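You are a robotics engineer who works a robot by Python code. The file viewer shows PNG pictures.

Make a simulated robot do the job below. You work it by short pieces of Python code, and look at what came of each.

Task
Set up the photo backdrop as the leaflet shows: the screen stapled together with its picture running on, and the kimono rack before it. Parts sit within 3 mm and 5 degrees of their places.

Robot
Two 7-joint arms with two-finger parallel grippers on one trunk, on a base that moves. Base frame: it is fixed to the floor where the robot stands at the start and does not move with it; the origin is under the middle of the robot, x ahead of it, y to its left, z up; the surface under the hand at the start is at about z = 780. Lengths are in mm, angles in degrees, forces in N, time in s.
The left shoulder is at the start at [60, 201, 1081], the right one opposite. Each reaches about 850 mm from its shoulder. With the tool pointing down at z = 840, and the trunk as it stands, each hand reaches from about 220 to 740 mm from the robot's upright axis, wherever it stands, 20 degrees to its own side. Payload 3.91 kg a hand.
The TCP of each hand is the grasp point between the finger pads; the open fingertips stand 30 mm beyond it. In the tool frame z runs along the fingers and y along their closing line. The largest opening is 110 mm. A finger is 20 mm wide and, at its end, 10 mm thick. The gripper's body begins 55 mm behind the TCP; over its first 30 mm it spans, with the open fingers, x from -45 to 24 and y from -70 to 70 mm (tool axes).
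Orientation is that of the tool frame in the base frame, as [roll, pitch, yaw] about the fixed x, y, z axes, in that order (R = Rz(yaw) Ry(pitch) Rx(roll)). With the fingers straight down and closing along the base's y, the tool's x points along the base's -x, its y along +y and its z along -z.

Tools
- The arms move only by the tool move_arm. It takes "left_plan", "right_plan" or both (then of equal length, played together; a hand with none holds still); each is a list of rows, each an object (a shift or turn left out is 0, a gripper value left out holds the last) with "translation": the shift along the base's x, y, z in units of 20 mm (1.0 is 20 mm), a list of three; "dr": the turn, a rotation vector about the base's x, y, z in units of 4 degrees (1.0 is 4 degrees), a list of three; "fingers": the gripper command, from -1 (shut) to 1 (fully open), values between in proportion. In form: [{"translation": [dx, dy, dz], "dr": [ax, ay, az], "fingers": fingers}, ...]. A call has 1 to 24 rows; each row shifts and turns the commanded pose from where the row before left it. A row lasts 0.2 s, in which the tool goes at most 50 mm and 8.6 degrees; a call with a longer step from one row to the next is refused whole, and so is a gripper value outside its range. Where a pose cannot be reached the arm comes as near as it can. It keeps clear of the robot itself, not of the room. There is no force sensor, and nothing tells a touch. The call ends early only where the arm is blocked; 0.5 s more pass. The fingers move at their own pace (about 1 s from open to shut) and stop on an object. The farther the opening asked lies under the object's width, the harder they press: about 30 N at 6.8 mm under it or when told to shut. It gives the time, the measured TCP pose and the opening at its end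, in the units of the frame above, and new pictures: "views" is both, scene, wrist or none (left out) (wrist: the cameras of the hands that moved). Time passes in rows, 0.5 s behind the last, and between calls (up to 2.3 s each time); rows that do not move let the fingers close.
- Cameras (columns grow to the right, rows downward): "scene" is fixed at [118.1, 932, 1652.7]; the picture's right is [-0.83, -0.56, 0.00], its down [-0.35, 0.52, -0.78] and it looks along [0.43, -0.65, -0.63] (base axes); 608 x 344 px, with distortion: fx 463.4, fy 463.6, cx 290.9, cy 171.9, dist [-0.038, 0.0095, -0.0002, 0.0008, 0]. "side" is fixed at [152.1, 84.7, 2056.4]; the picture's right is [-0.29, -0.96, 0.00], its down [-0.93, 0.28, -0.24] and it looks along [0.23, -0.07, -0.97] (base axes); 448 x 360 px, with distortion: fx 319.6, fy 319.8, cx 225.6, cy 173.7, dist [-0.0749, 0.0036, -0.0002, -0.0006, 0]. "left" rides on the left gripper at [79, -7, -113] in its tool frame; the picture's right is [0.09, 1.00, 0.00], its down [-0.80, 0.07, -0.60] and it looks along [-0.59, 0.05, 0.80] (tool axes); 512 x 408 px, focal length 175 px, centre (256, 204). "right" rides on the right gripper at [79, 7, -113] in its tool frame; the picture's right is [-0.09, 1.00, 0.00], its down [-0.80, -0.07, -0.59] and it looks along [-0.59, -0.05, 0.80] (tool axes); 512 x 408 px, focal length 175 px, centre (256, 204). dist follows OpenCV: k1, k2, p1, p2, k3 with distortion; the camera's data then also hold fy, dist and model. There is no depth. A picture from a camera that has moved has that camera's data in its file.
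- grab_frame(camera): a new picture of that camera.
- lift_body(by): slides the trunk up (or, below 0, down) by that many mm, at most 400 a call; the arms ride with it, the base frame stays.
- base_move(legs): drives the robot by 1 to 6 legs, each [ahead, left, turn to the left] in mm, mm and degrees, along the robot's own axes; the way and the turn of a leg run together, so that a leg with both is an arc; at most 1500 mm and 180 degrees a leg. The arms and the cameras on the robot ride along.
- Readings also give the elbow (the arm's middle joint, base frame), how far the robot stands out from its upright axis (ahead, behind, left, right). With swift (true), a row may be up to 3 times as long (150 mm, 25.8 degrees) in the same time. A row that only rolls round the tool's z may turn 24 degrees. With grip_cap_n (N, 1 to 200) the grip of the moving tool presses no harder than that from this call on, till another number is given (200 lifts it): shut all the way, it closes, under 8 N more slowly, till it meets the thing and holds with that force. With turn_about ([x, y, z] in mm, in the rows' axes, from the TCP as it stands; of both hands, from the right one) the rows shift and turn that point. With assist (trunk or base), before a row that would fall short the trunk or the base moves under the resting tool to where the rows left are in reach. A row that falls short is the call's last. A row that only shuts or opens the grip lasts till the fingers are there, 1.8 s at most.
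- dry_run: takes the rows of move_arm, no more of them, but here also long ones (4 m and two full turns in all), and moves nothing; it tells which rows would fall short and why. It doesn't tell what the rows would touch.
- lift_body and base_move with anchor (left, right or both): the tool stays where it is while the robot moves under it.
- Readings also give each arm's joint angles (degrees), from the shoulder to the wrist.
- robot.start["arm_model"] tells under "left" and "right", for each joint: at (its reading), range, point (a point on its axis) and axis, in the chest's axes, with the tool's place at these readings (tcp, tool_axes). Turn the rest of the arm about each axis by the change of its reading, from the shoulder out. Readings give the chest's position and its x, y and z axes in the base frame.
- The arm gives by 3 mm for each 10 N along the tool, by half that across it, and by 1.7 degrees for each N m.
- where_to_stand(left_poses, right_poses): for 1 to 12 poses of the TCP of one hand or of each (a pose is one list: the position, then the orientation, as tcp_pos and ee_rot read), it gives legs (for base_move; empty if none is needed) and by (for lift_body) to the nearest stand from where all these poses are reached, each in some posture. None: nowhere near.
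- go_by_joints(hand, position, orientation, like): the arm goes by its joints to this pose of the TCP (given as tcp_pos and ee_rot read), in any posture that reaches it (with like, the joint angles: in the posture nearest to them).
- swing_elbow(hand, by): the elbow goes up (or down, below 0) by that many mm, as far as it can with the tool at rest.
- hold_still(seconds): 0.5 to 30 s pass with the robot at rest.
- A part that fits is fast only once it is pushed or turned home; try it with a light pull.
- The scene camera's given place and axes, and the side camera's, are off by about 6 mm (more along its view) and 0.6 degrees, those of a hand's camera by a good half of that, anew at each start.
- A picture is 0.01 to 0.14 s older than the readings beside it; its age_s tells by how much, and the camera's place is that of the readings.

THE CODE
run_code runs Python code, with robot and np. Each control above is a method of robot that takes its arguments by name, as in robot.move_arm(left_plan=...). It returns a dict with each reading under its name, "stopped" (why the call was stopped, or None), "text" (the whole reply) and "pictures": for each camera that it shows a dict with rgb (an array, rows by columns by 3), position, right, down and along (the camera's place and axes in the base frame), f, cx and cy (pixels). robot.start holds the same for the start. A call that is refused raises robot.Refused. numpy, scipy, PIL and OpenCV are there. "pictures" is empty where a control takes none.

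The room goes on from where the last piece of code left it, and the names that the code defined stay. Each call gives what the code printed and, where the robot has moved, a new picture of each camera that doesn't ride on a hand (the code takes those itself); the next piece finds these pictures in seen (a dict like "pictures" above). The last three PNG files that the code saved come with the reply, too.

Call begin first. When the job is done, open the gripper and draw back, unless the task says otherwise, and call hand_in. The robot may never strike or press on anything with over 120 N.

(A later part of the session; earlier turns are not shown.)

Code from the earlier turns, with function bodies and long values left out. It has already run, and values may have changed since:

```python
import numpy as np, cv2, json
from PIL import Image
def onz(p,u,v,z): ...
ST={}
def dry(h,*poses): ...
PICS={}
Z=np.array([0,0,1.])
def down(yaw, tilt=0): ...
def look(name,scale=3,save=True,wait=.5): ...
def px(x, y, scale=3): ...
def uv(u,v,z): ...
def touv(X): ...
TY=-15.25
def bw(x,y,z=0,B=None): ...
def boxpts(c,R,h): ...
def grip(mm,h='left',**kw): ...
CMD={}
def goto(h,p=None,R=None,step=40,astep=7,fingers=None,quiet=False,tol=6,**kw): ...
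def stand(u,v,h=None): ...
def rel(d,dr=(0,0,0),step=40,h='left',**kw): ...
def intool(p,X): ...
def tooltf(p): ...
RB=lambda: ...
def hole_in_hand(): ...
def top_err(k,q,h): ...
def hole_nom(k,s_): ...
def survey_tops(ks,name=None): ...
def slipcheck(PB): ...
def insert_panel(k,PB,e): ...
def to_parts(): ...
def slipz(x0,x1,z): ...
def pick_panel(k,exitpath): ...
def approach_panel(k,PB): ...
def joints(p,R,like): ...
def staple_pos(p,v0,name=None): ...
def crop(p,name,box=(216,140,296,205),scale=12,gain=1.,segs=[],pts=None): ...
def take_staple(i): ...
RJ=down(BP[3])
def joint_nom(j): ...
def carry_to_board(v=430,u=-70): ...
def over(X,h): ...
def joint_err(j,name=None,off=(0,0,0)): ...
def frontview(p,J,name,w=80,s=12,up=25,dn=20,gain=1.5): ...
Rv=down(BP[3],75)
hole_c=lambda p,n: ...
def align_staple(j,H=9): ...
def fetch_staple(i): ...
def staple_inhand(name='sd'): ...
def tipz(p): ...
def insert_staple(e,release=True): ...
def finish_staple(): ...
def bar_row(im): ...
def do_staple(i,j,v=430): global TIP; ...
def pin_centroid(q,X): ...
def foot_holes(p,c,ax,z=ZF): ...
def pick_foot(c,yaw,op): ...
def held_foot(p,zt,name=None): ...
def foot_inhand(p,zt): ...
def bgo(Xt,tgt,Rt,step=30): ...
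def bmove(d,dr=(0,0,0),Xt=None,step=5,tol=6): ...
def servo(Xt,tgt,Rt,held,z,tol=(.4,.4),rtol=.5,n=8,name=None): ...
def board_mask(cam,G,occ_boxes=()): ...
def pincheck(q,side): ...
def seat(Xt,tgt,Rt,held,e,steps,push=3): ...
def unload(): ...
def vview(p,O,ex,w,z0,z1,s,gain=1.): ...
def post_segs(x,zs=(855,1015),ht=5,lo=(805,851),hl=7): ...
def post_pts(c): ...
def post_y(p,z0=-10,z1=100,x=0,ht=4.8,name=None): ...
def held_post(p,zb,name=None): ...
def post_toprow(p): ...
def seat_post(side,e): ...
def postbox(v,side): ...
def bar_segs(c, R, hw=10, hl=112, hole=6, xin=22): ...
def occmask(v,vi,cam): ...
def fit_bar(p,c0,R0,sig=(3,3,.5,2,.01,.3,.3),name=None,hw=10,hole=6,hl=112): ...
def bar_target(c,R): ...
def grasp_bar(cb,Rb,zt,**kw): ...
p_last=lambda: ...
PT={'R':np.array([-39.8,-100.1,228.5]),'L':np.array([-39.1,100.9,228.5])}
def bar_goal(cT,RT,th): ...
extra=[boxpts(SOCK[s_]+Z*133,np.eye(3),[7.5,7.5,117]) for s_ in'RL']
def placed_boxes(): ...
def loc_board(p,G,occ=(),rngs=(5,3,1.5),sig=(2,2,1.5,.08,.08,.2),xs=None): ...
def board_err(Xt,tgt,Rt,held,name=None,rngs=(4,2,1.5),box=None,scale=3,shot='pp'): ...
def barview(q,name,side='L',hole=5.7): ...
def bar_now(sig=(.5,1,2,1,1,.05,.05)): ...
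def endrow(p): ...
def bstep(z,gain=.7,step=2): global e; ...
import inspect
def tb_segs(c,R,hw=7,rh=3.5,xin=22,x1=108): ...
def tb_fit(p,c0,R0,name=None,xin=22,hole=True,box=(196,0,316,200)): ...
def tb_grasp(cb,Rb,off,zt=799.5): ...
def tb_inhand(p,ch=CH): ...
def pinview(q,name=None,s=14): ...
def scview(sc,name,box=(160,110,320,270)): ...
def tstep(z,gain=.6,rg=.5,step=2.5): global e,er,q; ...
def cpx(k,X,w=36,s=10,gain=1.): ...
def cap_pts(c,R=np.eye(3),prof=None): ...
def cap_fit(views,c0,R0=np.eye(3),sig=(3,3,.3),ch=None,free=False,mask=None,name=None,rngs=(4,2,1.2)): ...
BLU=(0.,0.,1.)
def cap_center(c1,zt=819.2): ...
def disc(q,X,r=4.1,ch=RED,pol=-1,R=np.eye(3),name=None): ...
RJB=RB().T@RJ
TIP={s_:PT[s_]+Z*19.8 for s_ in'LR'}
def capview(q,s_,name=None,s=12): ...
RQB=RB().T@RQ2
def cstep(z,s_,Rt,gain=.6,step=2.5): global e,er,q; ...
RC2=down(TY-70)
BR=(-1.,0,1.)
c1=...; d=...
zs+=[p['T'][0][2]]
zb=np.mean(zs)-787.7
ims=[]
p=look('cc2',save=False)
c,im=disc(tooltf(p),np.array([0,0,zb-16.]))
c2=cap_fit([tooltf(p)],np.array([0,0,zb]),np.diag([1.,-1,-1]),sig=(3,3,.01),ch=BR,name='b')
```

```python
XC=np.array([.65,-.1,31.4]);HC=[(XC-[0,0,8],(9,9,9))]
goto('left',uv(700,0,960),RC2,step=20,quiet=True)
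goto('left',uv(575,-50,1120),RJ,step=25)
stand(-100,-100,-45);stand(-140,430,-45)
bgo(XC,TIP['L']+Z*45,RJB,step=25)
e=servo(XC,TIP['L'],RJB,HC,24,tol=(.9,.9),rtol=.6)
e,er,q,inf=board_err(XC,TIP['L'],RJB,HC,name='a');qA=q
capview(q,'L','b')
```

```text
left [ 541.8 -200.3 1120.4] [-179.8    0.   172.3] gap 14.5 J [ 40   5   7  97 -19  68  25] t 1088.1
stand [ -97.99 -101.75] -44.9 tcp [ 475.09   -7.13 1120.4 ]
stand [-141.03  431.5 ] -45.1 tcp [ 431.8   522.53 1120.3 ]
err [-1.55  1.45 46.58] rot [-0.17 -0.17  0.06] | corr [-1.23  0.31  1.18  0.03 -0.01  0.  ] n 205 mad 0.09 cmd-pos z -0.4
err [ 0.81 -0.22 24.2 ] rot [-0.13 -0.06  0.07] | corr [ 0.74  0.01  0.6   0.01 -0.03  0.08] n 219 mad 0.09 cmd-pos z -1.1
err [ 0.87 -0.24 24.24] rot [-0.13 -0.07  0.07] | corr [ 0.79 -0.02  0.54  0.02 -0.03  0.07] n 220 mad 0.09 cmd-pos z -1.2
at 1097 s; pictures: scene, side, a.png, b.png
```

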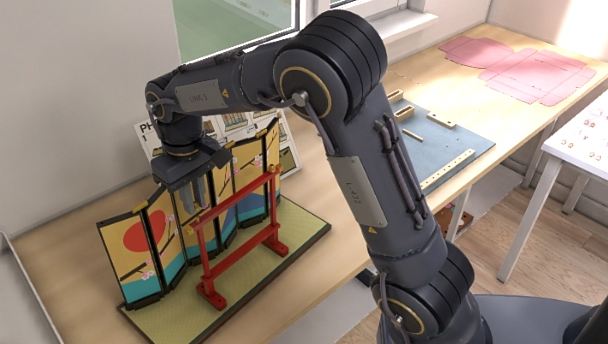

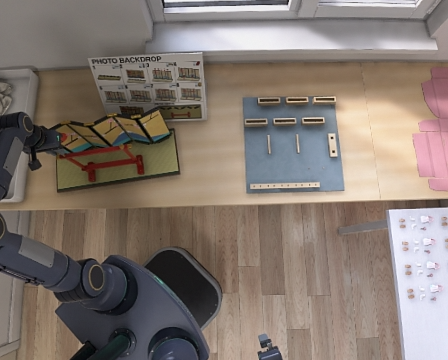

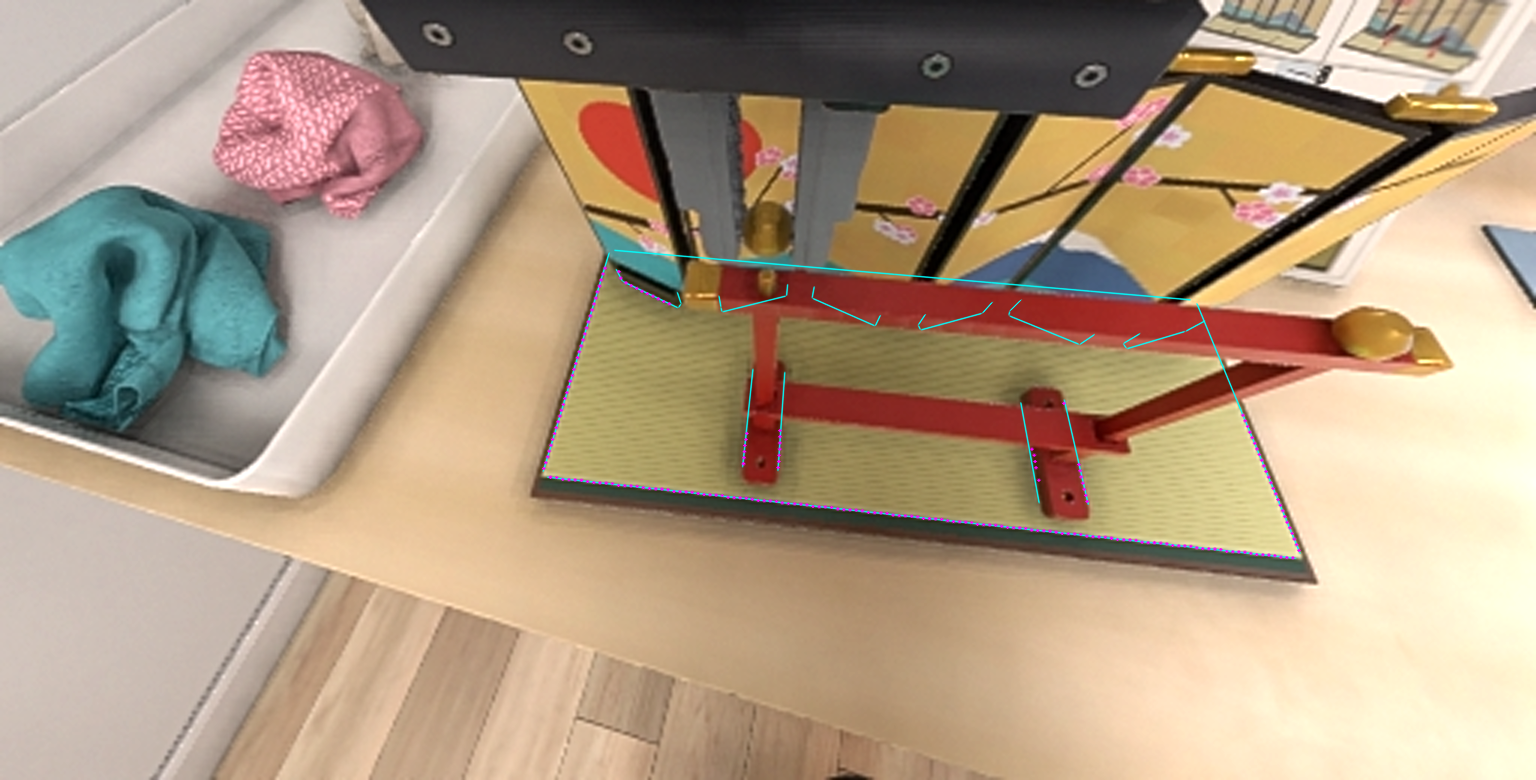

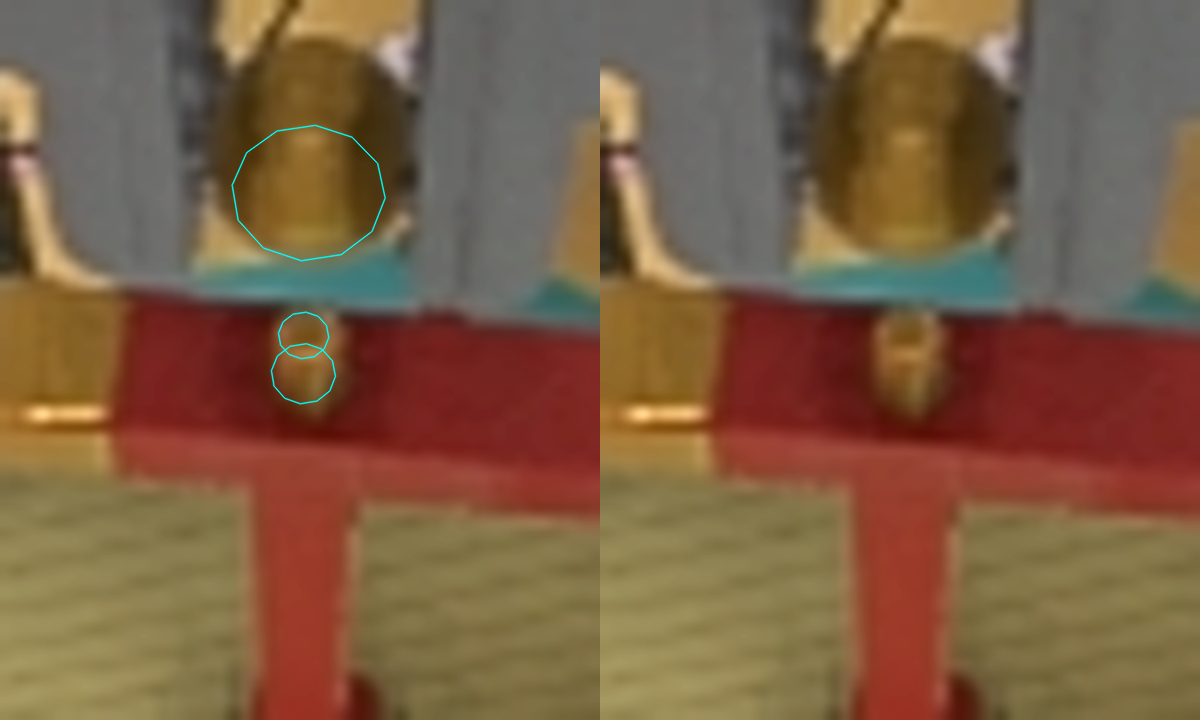

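```python
TIP['L'][1]=99.85
bmove([0,0,0],[0,0,-90],XC,step=20)
e,er,q,inf=board_err(XC,TIP['L'],RQB,HC,name='a');qB=q
capview(q,'L','b')
Image.fromarray(np.hstack([crop(x,None,box=(240,160,272,196),scale=14,gain=1.2) for x in(PICS['cc2'],qA,qB)])).save('c.png')
```

```text
err [ 2.88 -0.87 23.98] rot [-0.12  0.27  0.15] | corr [ 0.86 -0.22  0.98  0.01 -0.01 -0.02] n 184 mad 0.13 cmd-pos z -0.6
at 1101 s; pictures: scene, side, a.png, b.png, c.png
```

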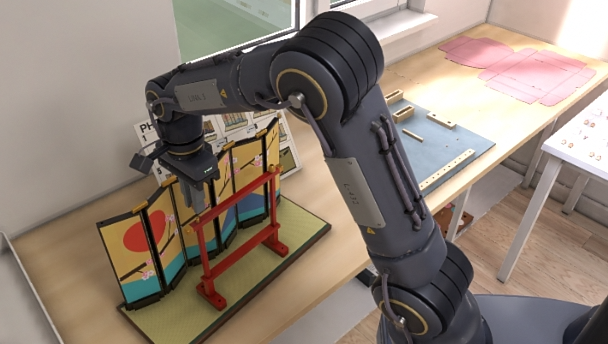

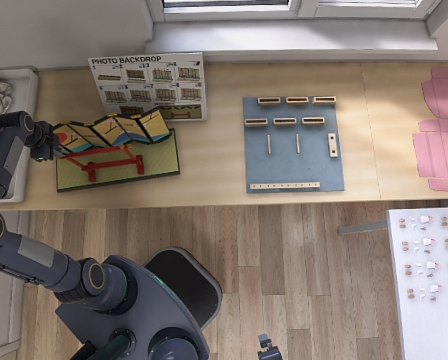

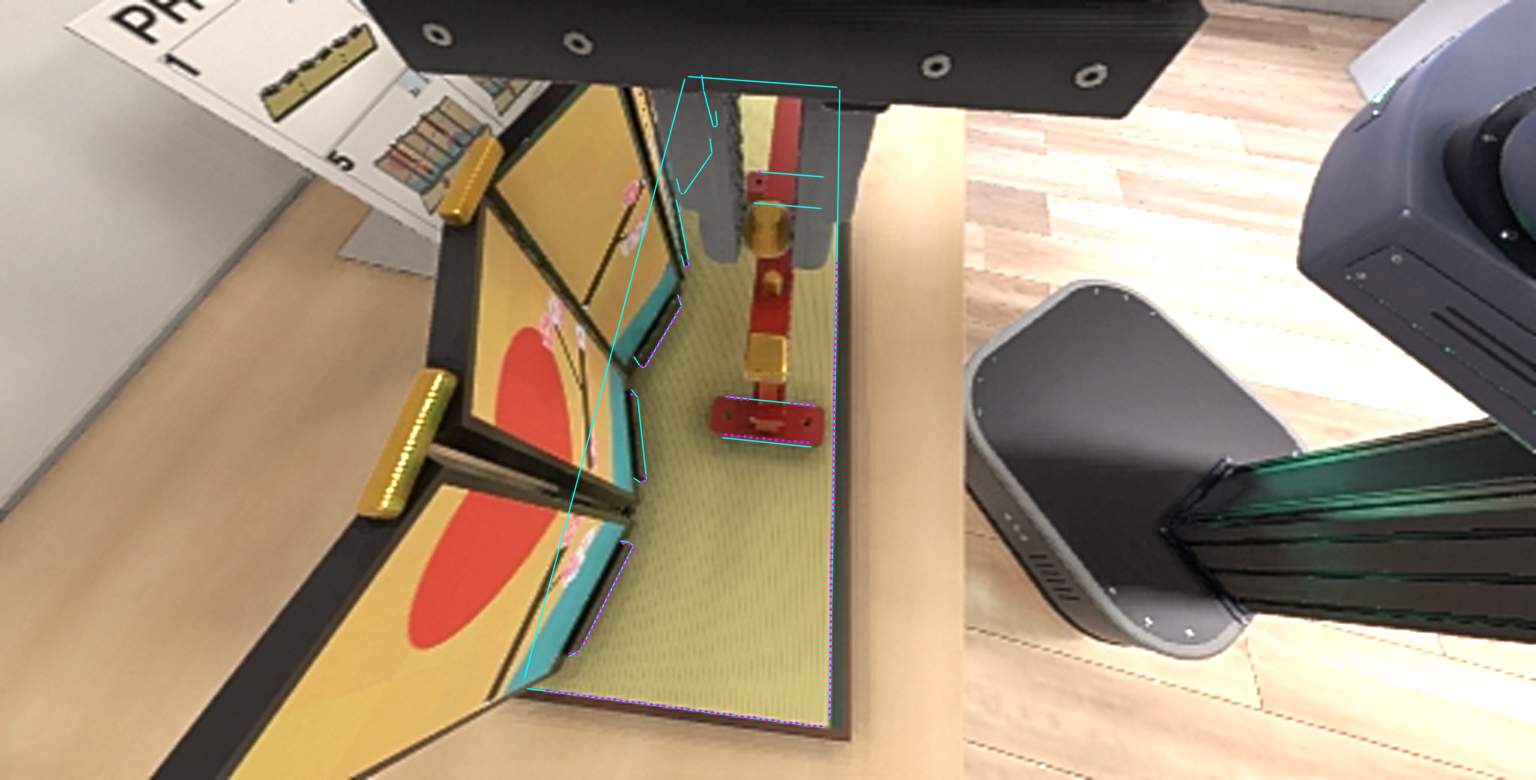

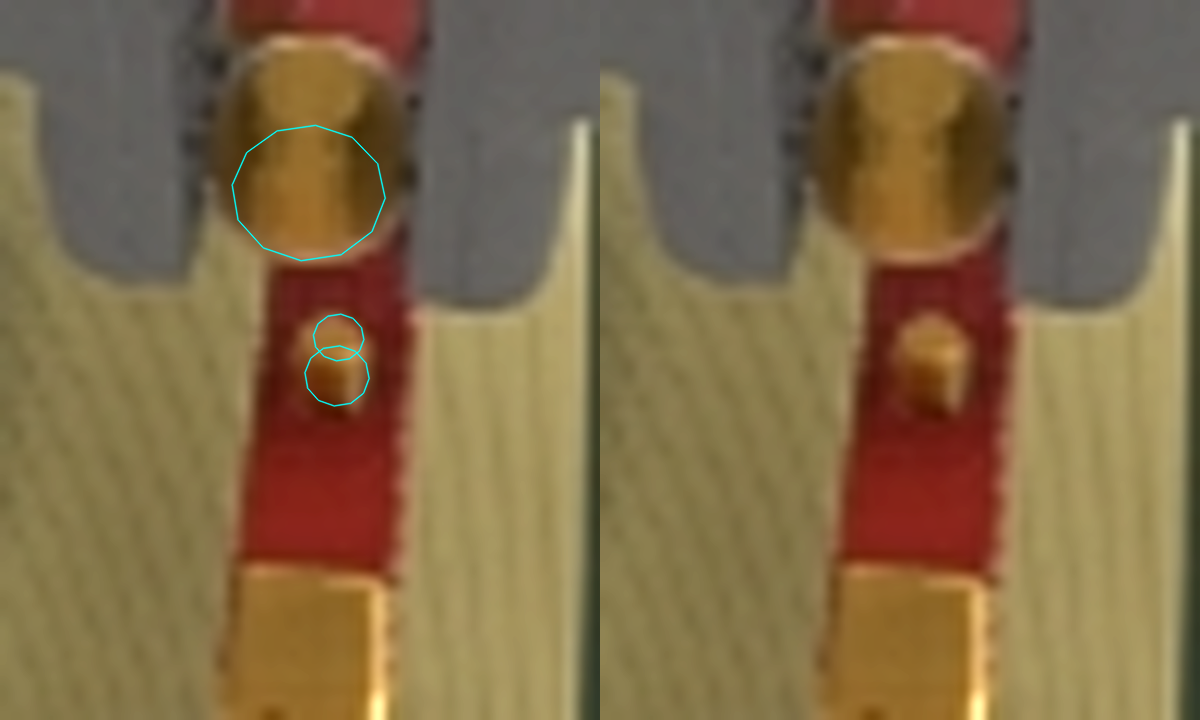

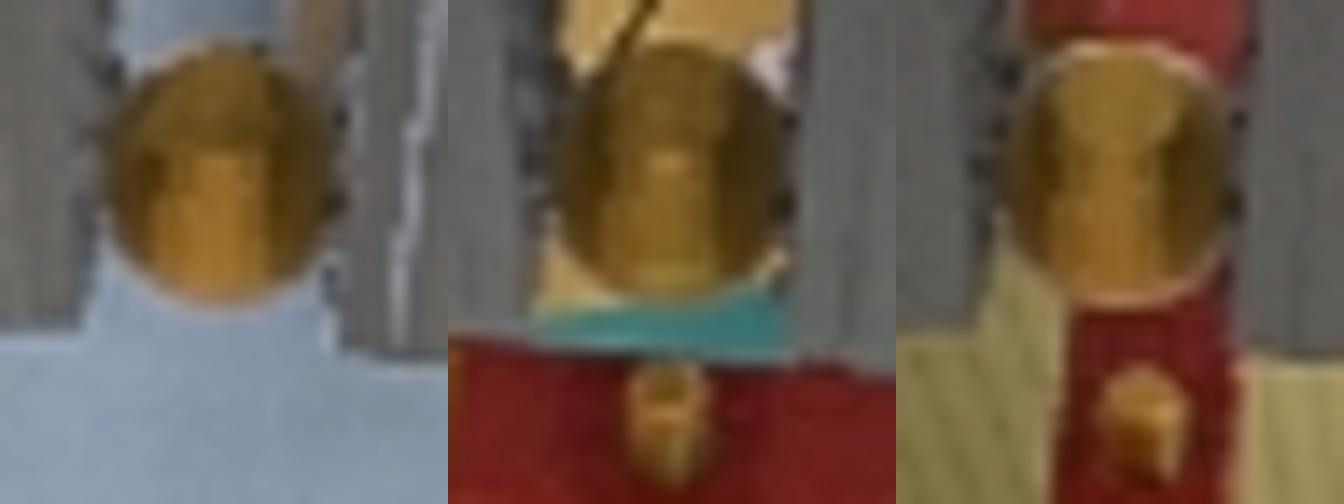

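```python
TIP['L'][0]=-39.05;XC=np.array([.65,-.1,31.5])
e,er,q,inf=board_err(XC,TIP['L'],RQB,HC);ims=[]
cstep(7,'L',RQB,gain=.8,step=5)
cstep(2.5,'L',RQB,gain=.5)
for i in range(10):
    if np.hypot(*e[:2])<.55: break
    cstep(2 if abs(e[2]-2)>1.2 else e[2],'L',RQB,gain=.35)
else: raise RuntimeError('not centred')
for z in(-1.5,-5):
    cstep(z,'L',RQB,gain=.2,step=2)
    if e[2]>z+1.6: print('caught?');break
Image.fromarray(np.hstack(ims[-5:])).save('b.png')
```

```text
err [ 2.45 -0.91 24.  ] rot [-0.12  0.27  0.16] | corr [ 0.82 -0.26  1.1   0.01 -0.01 -0.02] n 184 mad 0.12 cmd-pos z -0.6
err [-0.5   0.19  6.3 ] rot [-0.13  0.21  0.18] | corr [-0.63 -0.15  0.4   0.01  0.   -0.01] n 193 mad 0.13 cmd-pos z -0.6
err [-0.41 -0.32  2.37] rot [-0.09  0.18  0.18] | corr [ 0.11 -0.47  0.39  0.01 -0.   -0.05] n 202 mad 0.12 cmd-pos z -0.5
err [-0.34 -0.88 -1.52] rot [-0.09  0.23  0.16] | corr [-0.34 -0.37  1.07  0.02 -0.01 -0.06] n 201 mad 0.12 cmd-pos z 0.2
err [-0.83 -0.02 -5.02] rot [-0.08  0.17  0.18] | corr [-0.52 -0.05  0.53  0.01 -0.   -0.05] n 206 mad 0.12 cmd-pos z -0.3
at 1107 s; pictures: scene, side, b.png
```

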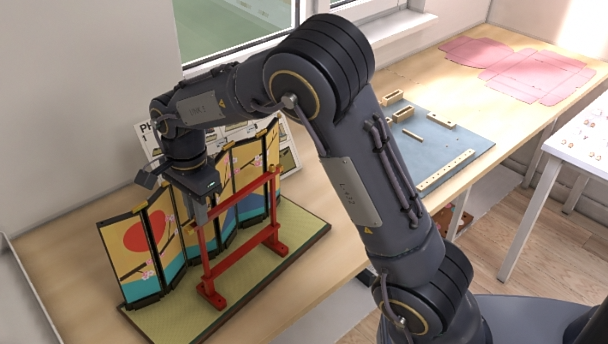

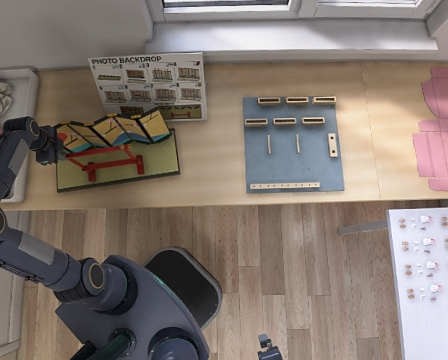

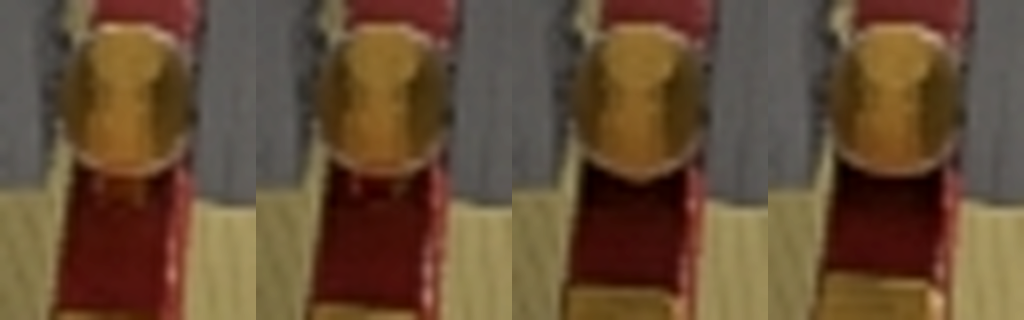

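```python
ims=[]
cstep(-7.5,'L',RQB,gain=.2,step=2)
cstep(-11.5,'L',RQB,gain=0,step=2)
d=CMD['left'][0][2]-PICS['pp']['T'][0][2]
bmove([0,0,3.5],step=2,tol=9);e,er,q,inf=board_err(XC,TIP['L'],RQB,HC);ims.append(crop(q,None,box=(240,156,272,196),scale=8,gain=1.3))
cstep(-4,'L',RQB,gain=.1,step=2)
Image.fromarray(np.hstack(ims[-5:])).save('b.png')
```

```text
err [ 0.22  0.41 -6.84] rot [-0.13  0.2   0.13] | corr [ 0.13  0.23  0.63  0.01 -0.01 -0.06] n 201 mad 0.12 cmd-pos z -0.9
err [ 0.76 -0.23 -6.86] rot [-0.    0.09  0.22] | corr [ 0.32 -0.4   0.54  0.02 -0.01 -0.06] n 203 mad 0.12 cmd-pos z -5.6
err [-0.02  0.25 -6.73] rot [-0.1   0.09  0.16] | corr [-0.31 -0.18  0.61  0.01 -0.01 -0.03] n 205 mad 0.11 cmd-pos z -2.1
err [ 0.48 -0.21 -5.42] rot [-0.11  0.29  0.15] | corr [-0.32 -0.83  0.36  0.01 -0.01 -0.06] n 199 mad 0.13 cmd-pos z -1.0
at 1112 s; pictures: scene, side, b.png
```

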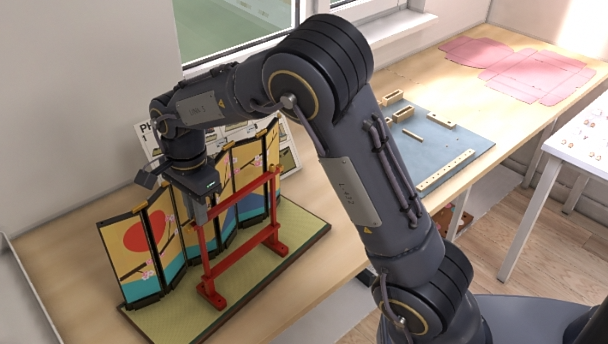

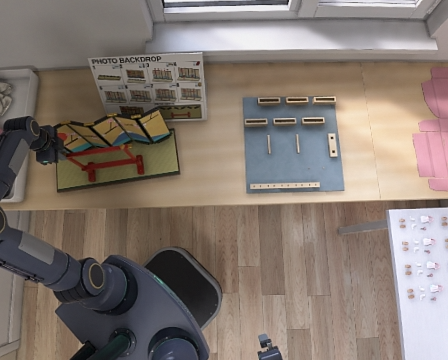

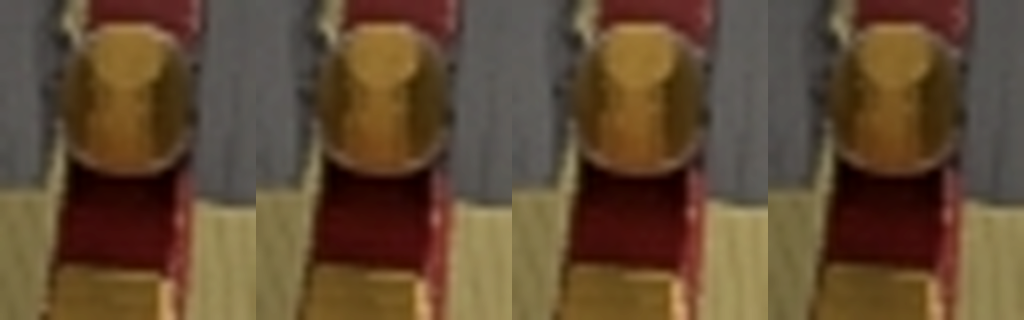

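```python
cstep(-2.6,'L',RQB,gain=.1,step=2)
cstep(-6,'L',RQB,gain=.2,step=2)
cstep(-10,'L',RQB,gain=0,step=2)
Image.fromarray(np.hstack(ims[-5:])).save('b.png')
```

```text
err [-0.21 -0.33 -3.06] rot [-0.07  0.19  0.17] | corr [ 0.29 -0.56  1.26  0.01 -0.01 -0.03] n 200 mad 0.12 cmd-pos z 0.4
err [-0.41  0.12 -5.75] rot [-0.12  0.19  0.18] | corr [-0.89 -0.12  0.3   0.02  0.   -0.  ] n 201 mad 0.12 cmd-pos z -0.8
err [-0.17 -0.43 -6.83] rot [-0.06  0.09  0.14] | corr [ 0.57 -0.88  0.14  0.01 -0.01 -0.  ] n 201 mad 0.13 cmd-pos z -4.2
at 1116 s; pictures: scene, side, b.png
```

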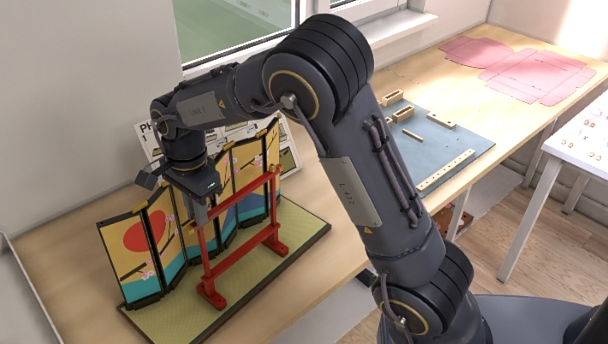

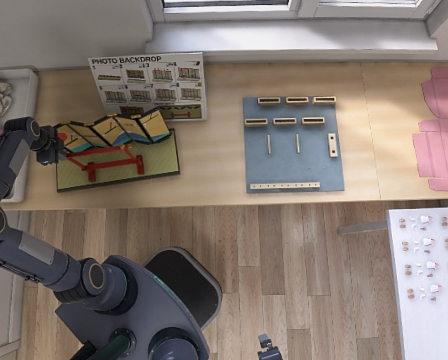

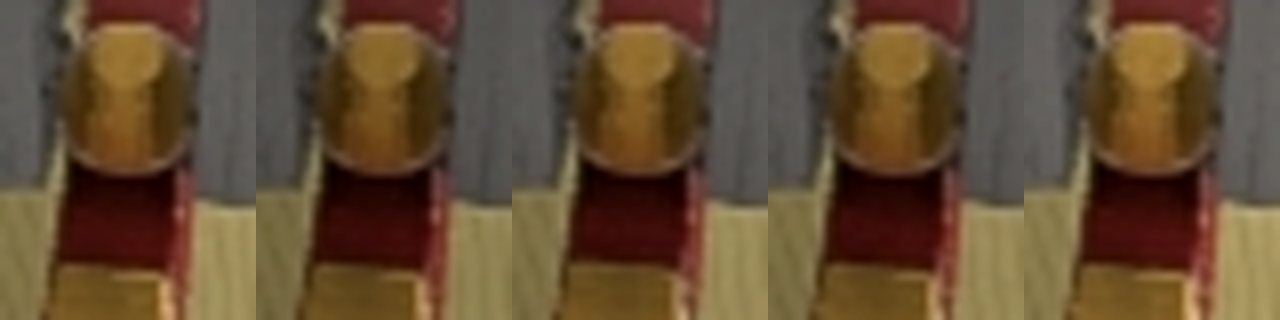

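```python
bmove([0,.1,3.0],step=2,tol=9);e,er,q,inf=board_err(XC,TIP['L'],RQB,HC)
grip(36);p=look('cr',save=False);ims=[crop(p,None,box=(232,146,282,196),scale=10,gain=1.3)]
bmove([0,0,22],step=6);p=look('cr2',save=False);ims.append(crop(p,None,box=(232,136,282,186),scale=10,gain=1.3))
bmove([0,0,55],step=20)
Image.fromarray(np.hstack(ims)).save('b.png')
extra.append(boxpts(TIP['L'],np.eye(3),[9,9,9]))
goto('left',bw(-80,80,350),RJ,step=25,fingers=70/55-1)
r=dry('left',(bw(-80,107,330),Rv),(bw(-12,107,297),Rv),(bw(-12,-93,297),Rv))
```

```text
err [-0.15  0.07 -6.6 ] rot [-0.1   0.23  0.16] | corr [ 0.17 -0.65  0.43  0.01 -0.01  0.08] n 204 mad 0.13 cmd-pos z -1.1
gap 35.4
left [ 556.3  502.8 1146.8] [-180.    -0.3  172.5] gap 69.7 J [ 51  -3   0  97 -13  71   4] t 1124.3
every row is in reach
at 1124 s; pictures: scene, side, b.png
```

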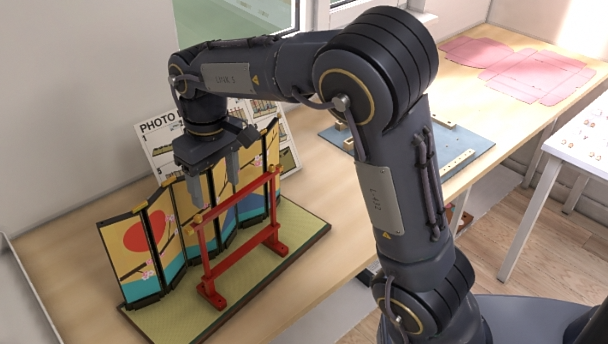

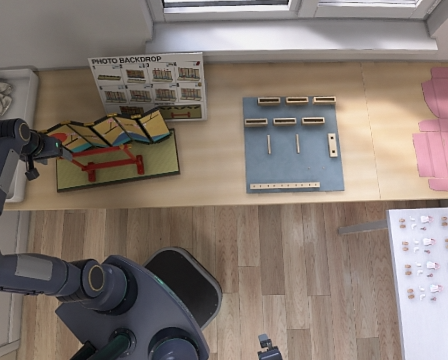

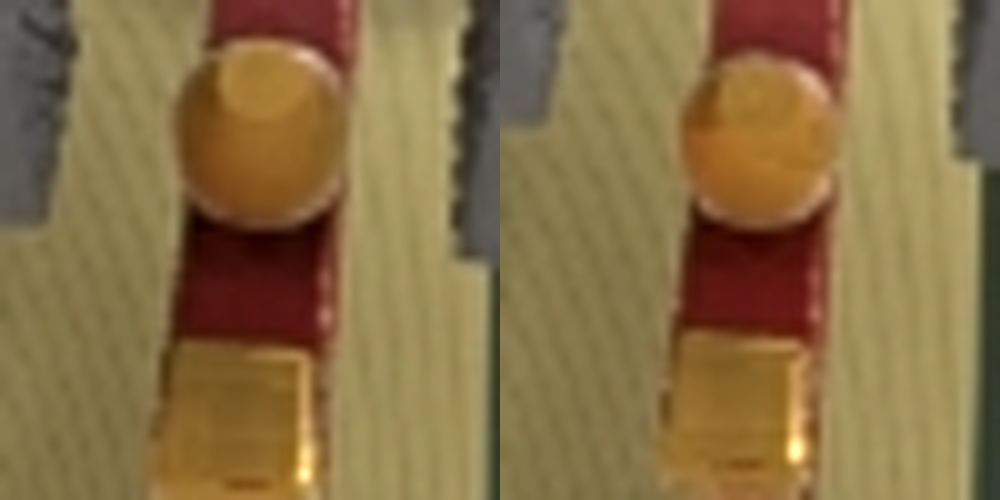

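```python
goto('left',bw(-80,107,335),Rv,step=20,quiet=True)
ims=[]
for nm,s_ in (('xL','L'),('xR','R')):
    goto('left',bw(-14,PT[s_][1]+7,292),Rv,step=25,quiet=True)
    p=look(nm,save=(s_=='L'))
    ims.append(frontview(p,bw(*PT[s_]),None,w=70,s=10,up=35,dn=15,gain=1.2))
Image.fromarray(np.hstack(ims)).save('a.png');print(ST['left_elbow'],ST['left_joint angles'])
goto('left',bw(-110,-93,300),Rv,step=25,quiet=True)
r=dry('left',(bw(-110,-93,125),Rv),(bw(-110,107,125),Rv))
```

```text
[353.2, 472.5, 1426.1] [12.2, 19.7, -13.5, 132.1, 32.7, -64.2, -23.1]
every row is in reach
at 1133 s; pictures: scene, side, xL.png, a.png
```

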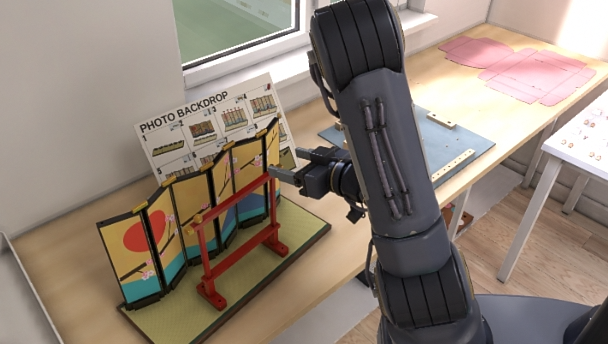

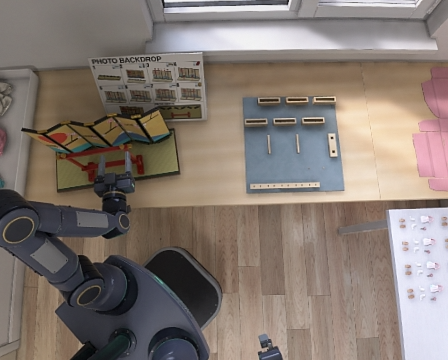

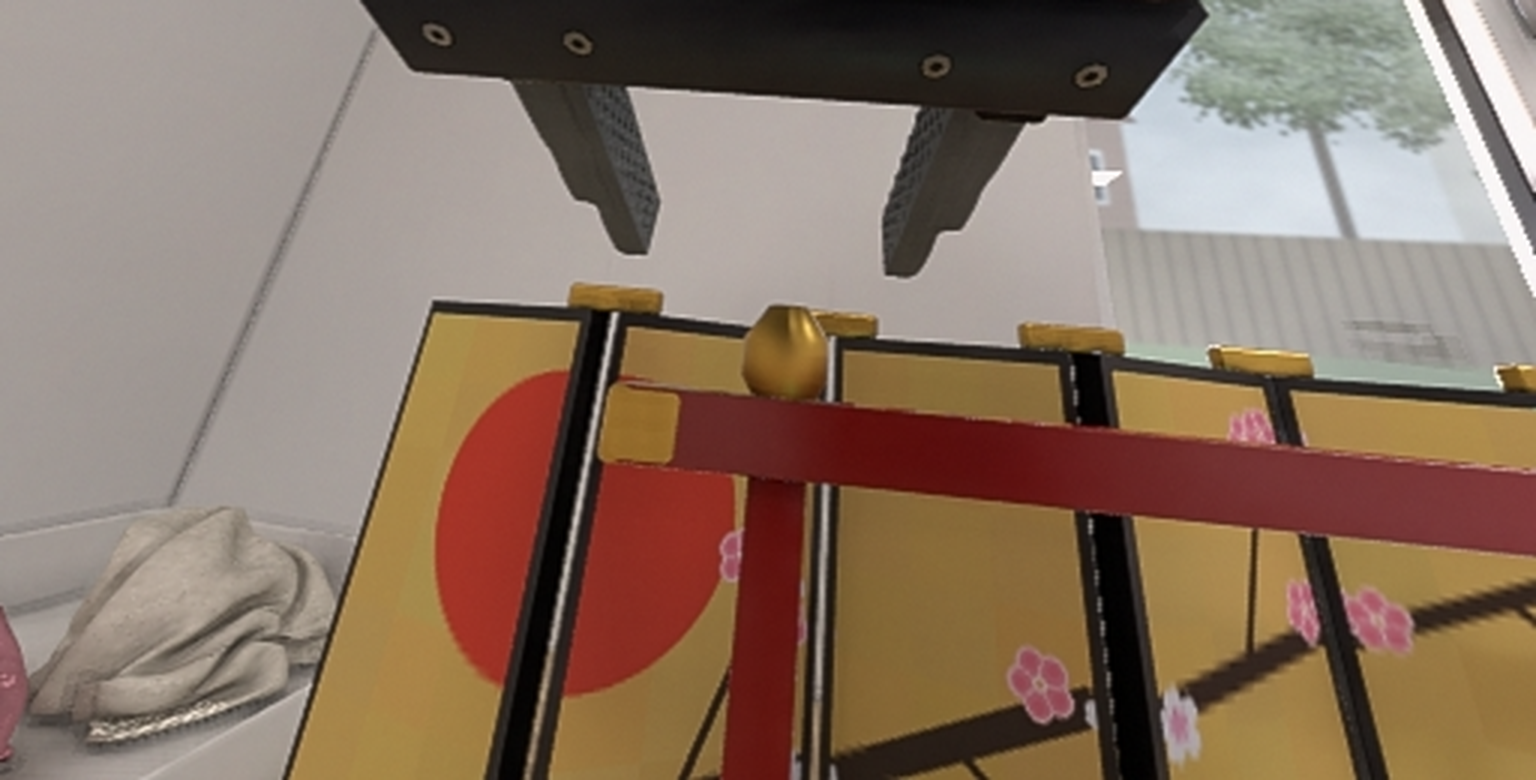

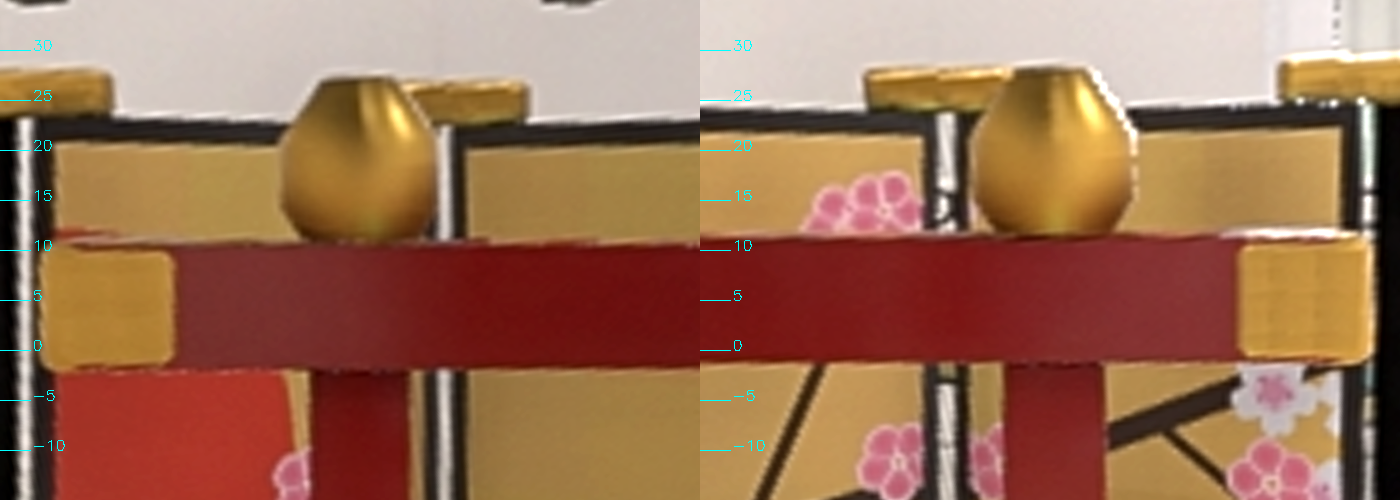

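```python
ims=[]
for nm,s_ in (('yR','R'),('yL','L')):
    goto('left',bw(-105,PT[s_][1]+7,112),Rv,step=25,quiet=True);print(ST['left_elbow'])
    p=look(nm,save=(s_=='L'))
    ims.append(frontview(p,bw(-46,PT[s_][1],0),None,w=90,s=8,up=95,dn=25,gain=1.3))
Image.fromarray(np.hstack(ims[::-1])).save('a.png')
goto('left',bw(-125,7,150),Rv,step=25,quiet=True);p=look('yM')
```

```text
[438.5, 306.6, 1239.4]
[504.7, 407.0, 1175.1]
at 1141 s; pictures: scene, side, yL.png, a.png, yM.png
```

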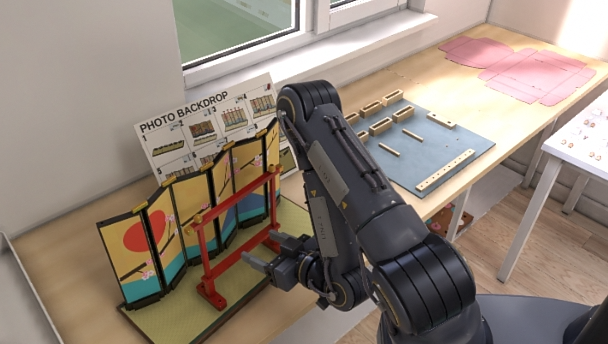

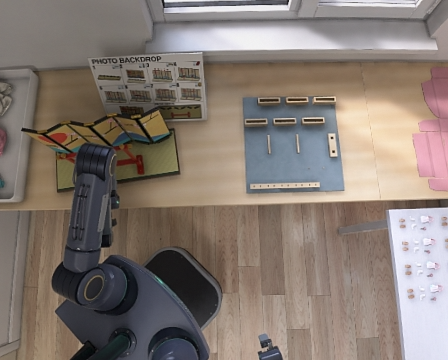

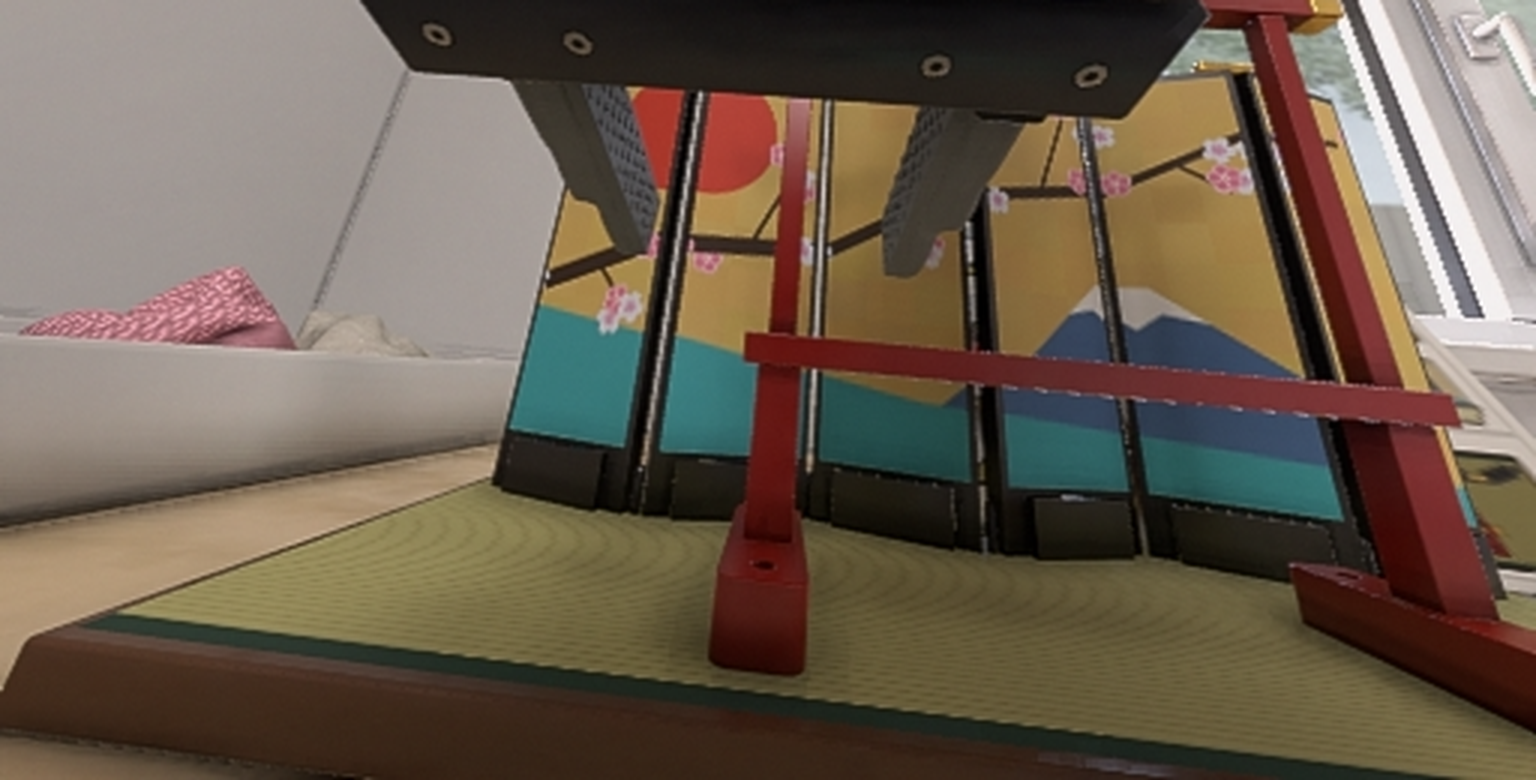

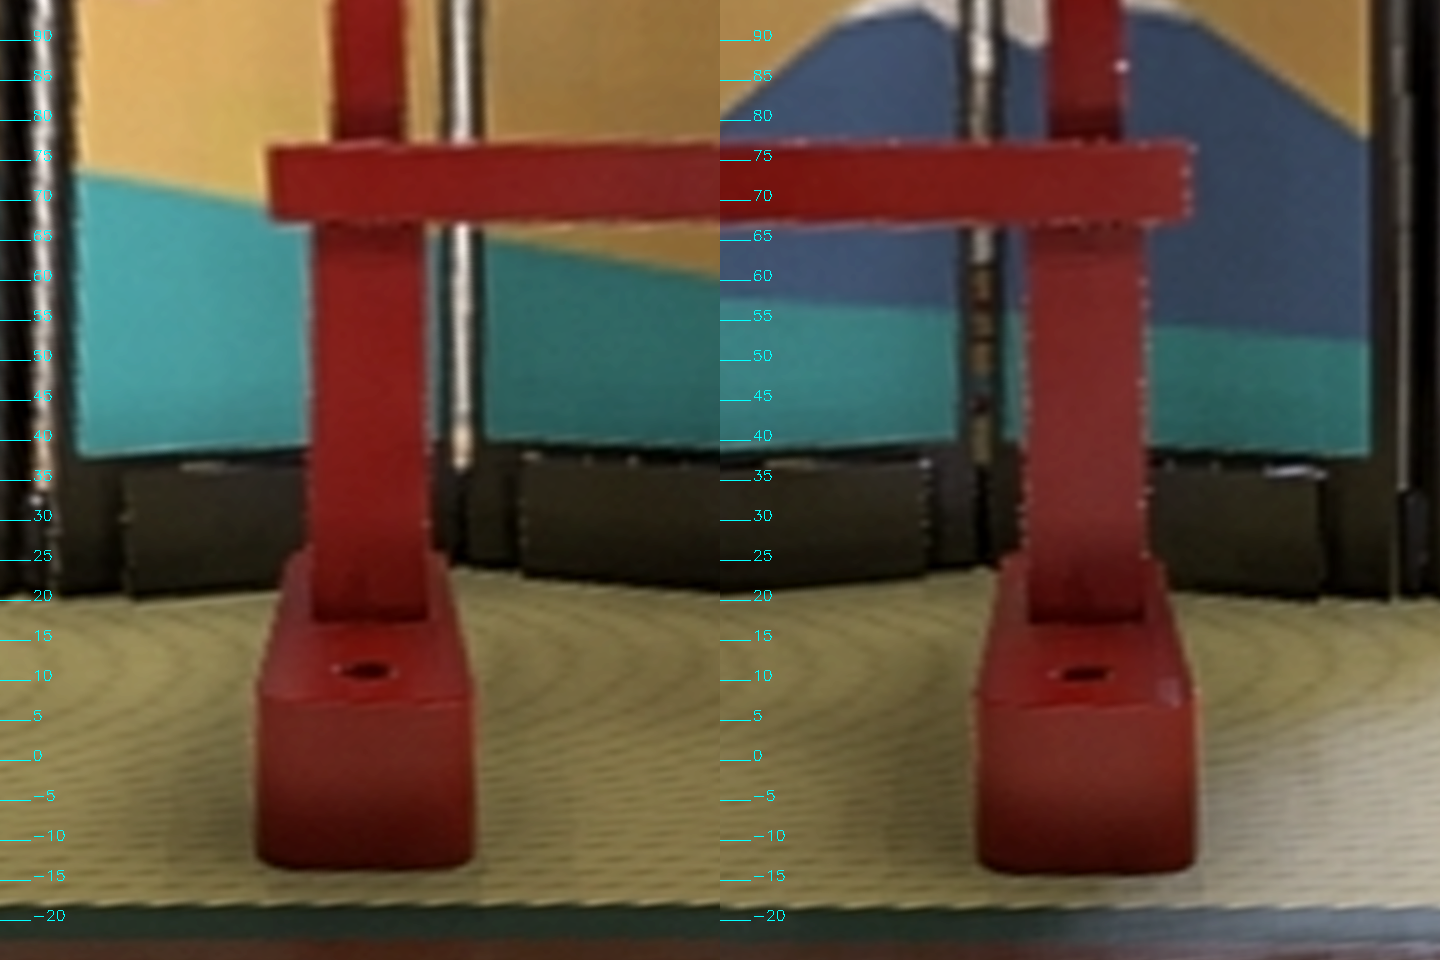

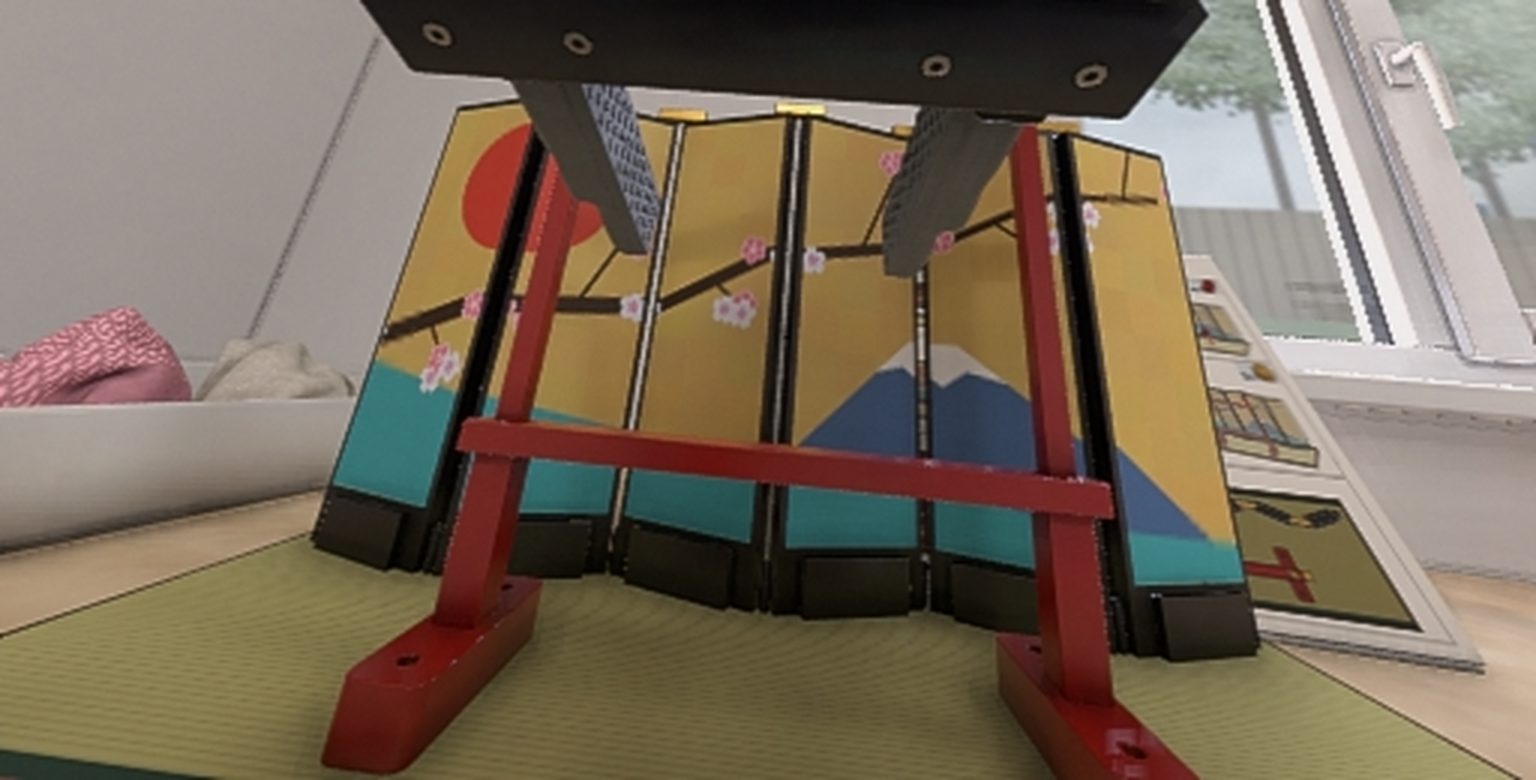

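```python
r=dry('left',(bw(-130,7,250),Rv),(bw(-120,7,350),Rv))
goto('left',bw(-130,7,250),Rv,step=20,quiet=True);print(ST['left_elbow'])
goto('left',bw(-120,7,360),Rv,step=25,quiet=True);print(ST['left_elbow'])
import types
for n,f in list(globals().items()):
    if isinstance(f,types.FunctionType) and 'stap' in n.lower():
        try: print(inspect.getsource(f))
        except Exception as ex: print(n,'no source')
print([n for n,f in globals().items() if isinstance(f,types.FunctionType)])
```

```text
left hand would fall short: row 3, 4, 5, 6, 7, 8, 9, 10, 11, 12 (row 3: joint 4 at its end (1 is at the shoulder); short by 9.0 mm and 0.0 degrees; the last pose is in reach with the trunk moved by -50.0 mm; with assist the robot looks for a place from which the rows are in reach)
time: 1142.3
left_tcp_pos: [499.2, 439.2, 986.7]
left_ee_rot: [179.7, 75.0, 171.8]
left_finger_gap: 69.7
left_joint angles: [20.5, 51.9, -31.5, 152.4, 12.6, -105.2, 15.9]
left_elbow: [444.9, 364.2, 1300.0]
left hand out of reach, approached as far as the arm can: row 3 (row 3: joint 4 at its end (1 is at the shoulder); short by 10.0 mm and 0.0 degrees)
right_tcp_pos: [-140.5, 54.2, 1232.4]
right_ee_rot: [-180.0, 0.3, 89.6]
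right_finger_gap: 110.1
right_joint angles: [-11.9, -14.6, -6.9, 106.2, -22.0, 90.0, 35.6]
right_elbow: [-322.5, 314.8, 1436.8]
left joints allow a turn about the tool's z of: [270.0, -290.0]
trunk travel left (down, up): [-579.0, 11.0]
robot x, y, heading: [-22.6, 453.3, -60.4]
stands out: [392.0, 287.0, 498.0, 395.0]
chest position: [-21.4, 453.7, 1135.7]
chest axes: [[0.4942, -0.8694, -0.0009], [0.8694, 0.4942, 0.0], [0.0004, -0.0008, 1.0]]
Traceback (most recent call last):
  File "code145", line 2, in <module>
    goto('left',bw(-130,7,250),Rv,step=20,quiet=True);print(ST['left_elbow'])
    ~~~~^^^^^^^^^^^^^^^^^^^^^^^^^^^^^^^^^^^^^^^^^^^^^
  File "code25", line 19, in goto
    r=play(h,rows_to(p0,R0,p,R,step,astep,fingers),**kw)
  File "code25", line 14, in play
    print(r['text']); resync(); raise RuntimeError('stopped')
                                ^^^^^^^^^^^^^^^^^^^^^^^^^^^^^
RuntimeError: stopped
at 1142 s; pictures: scene, side
```

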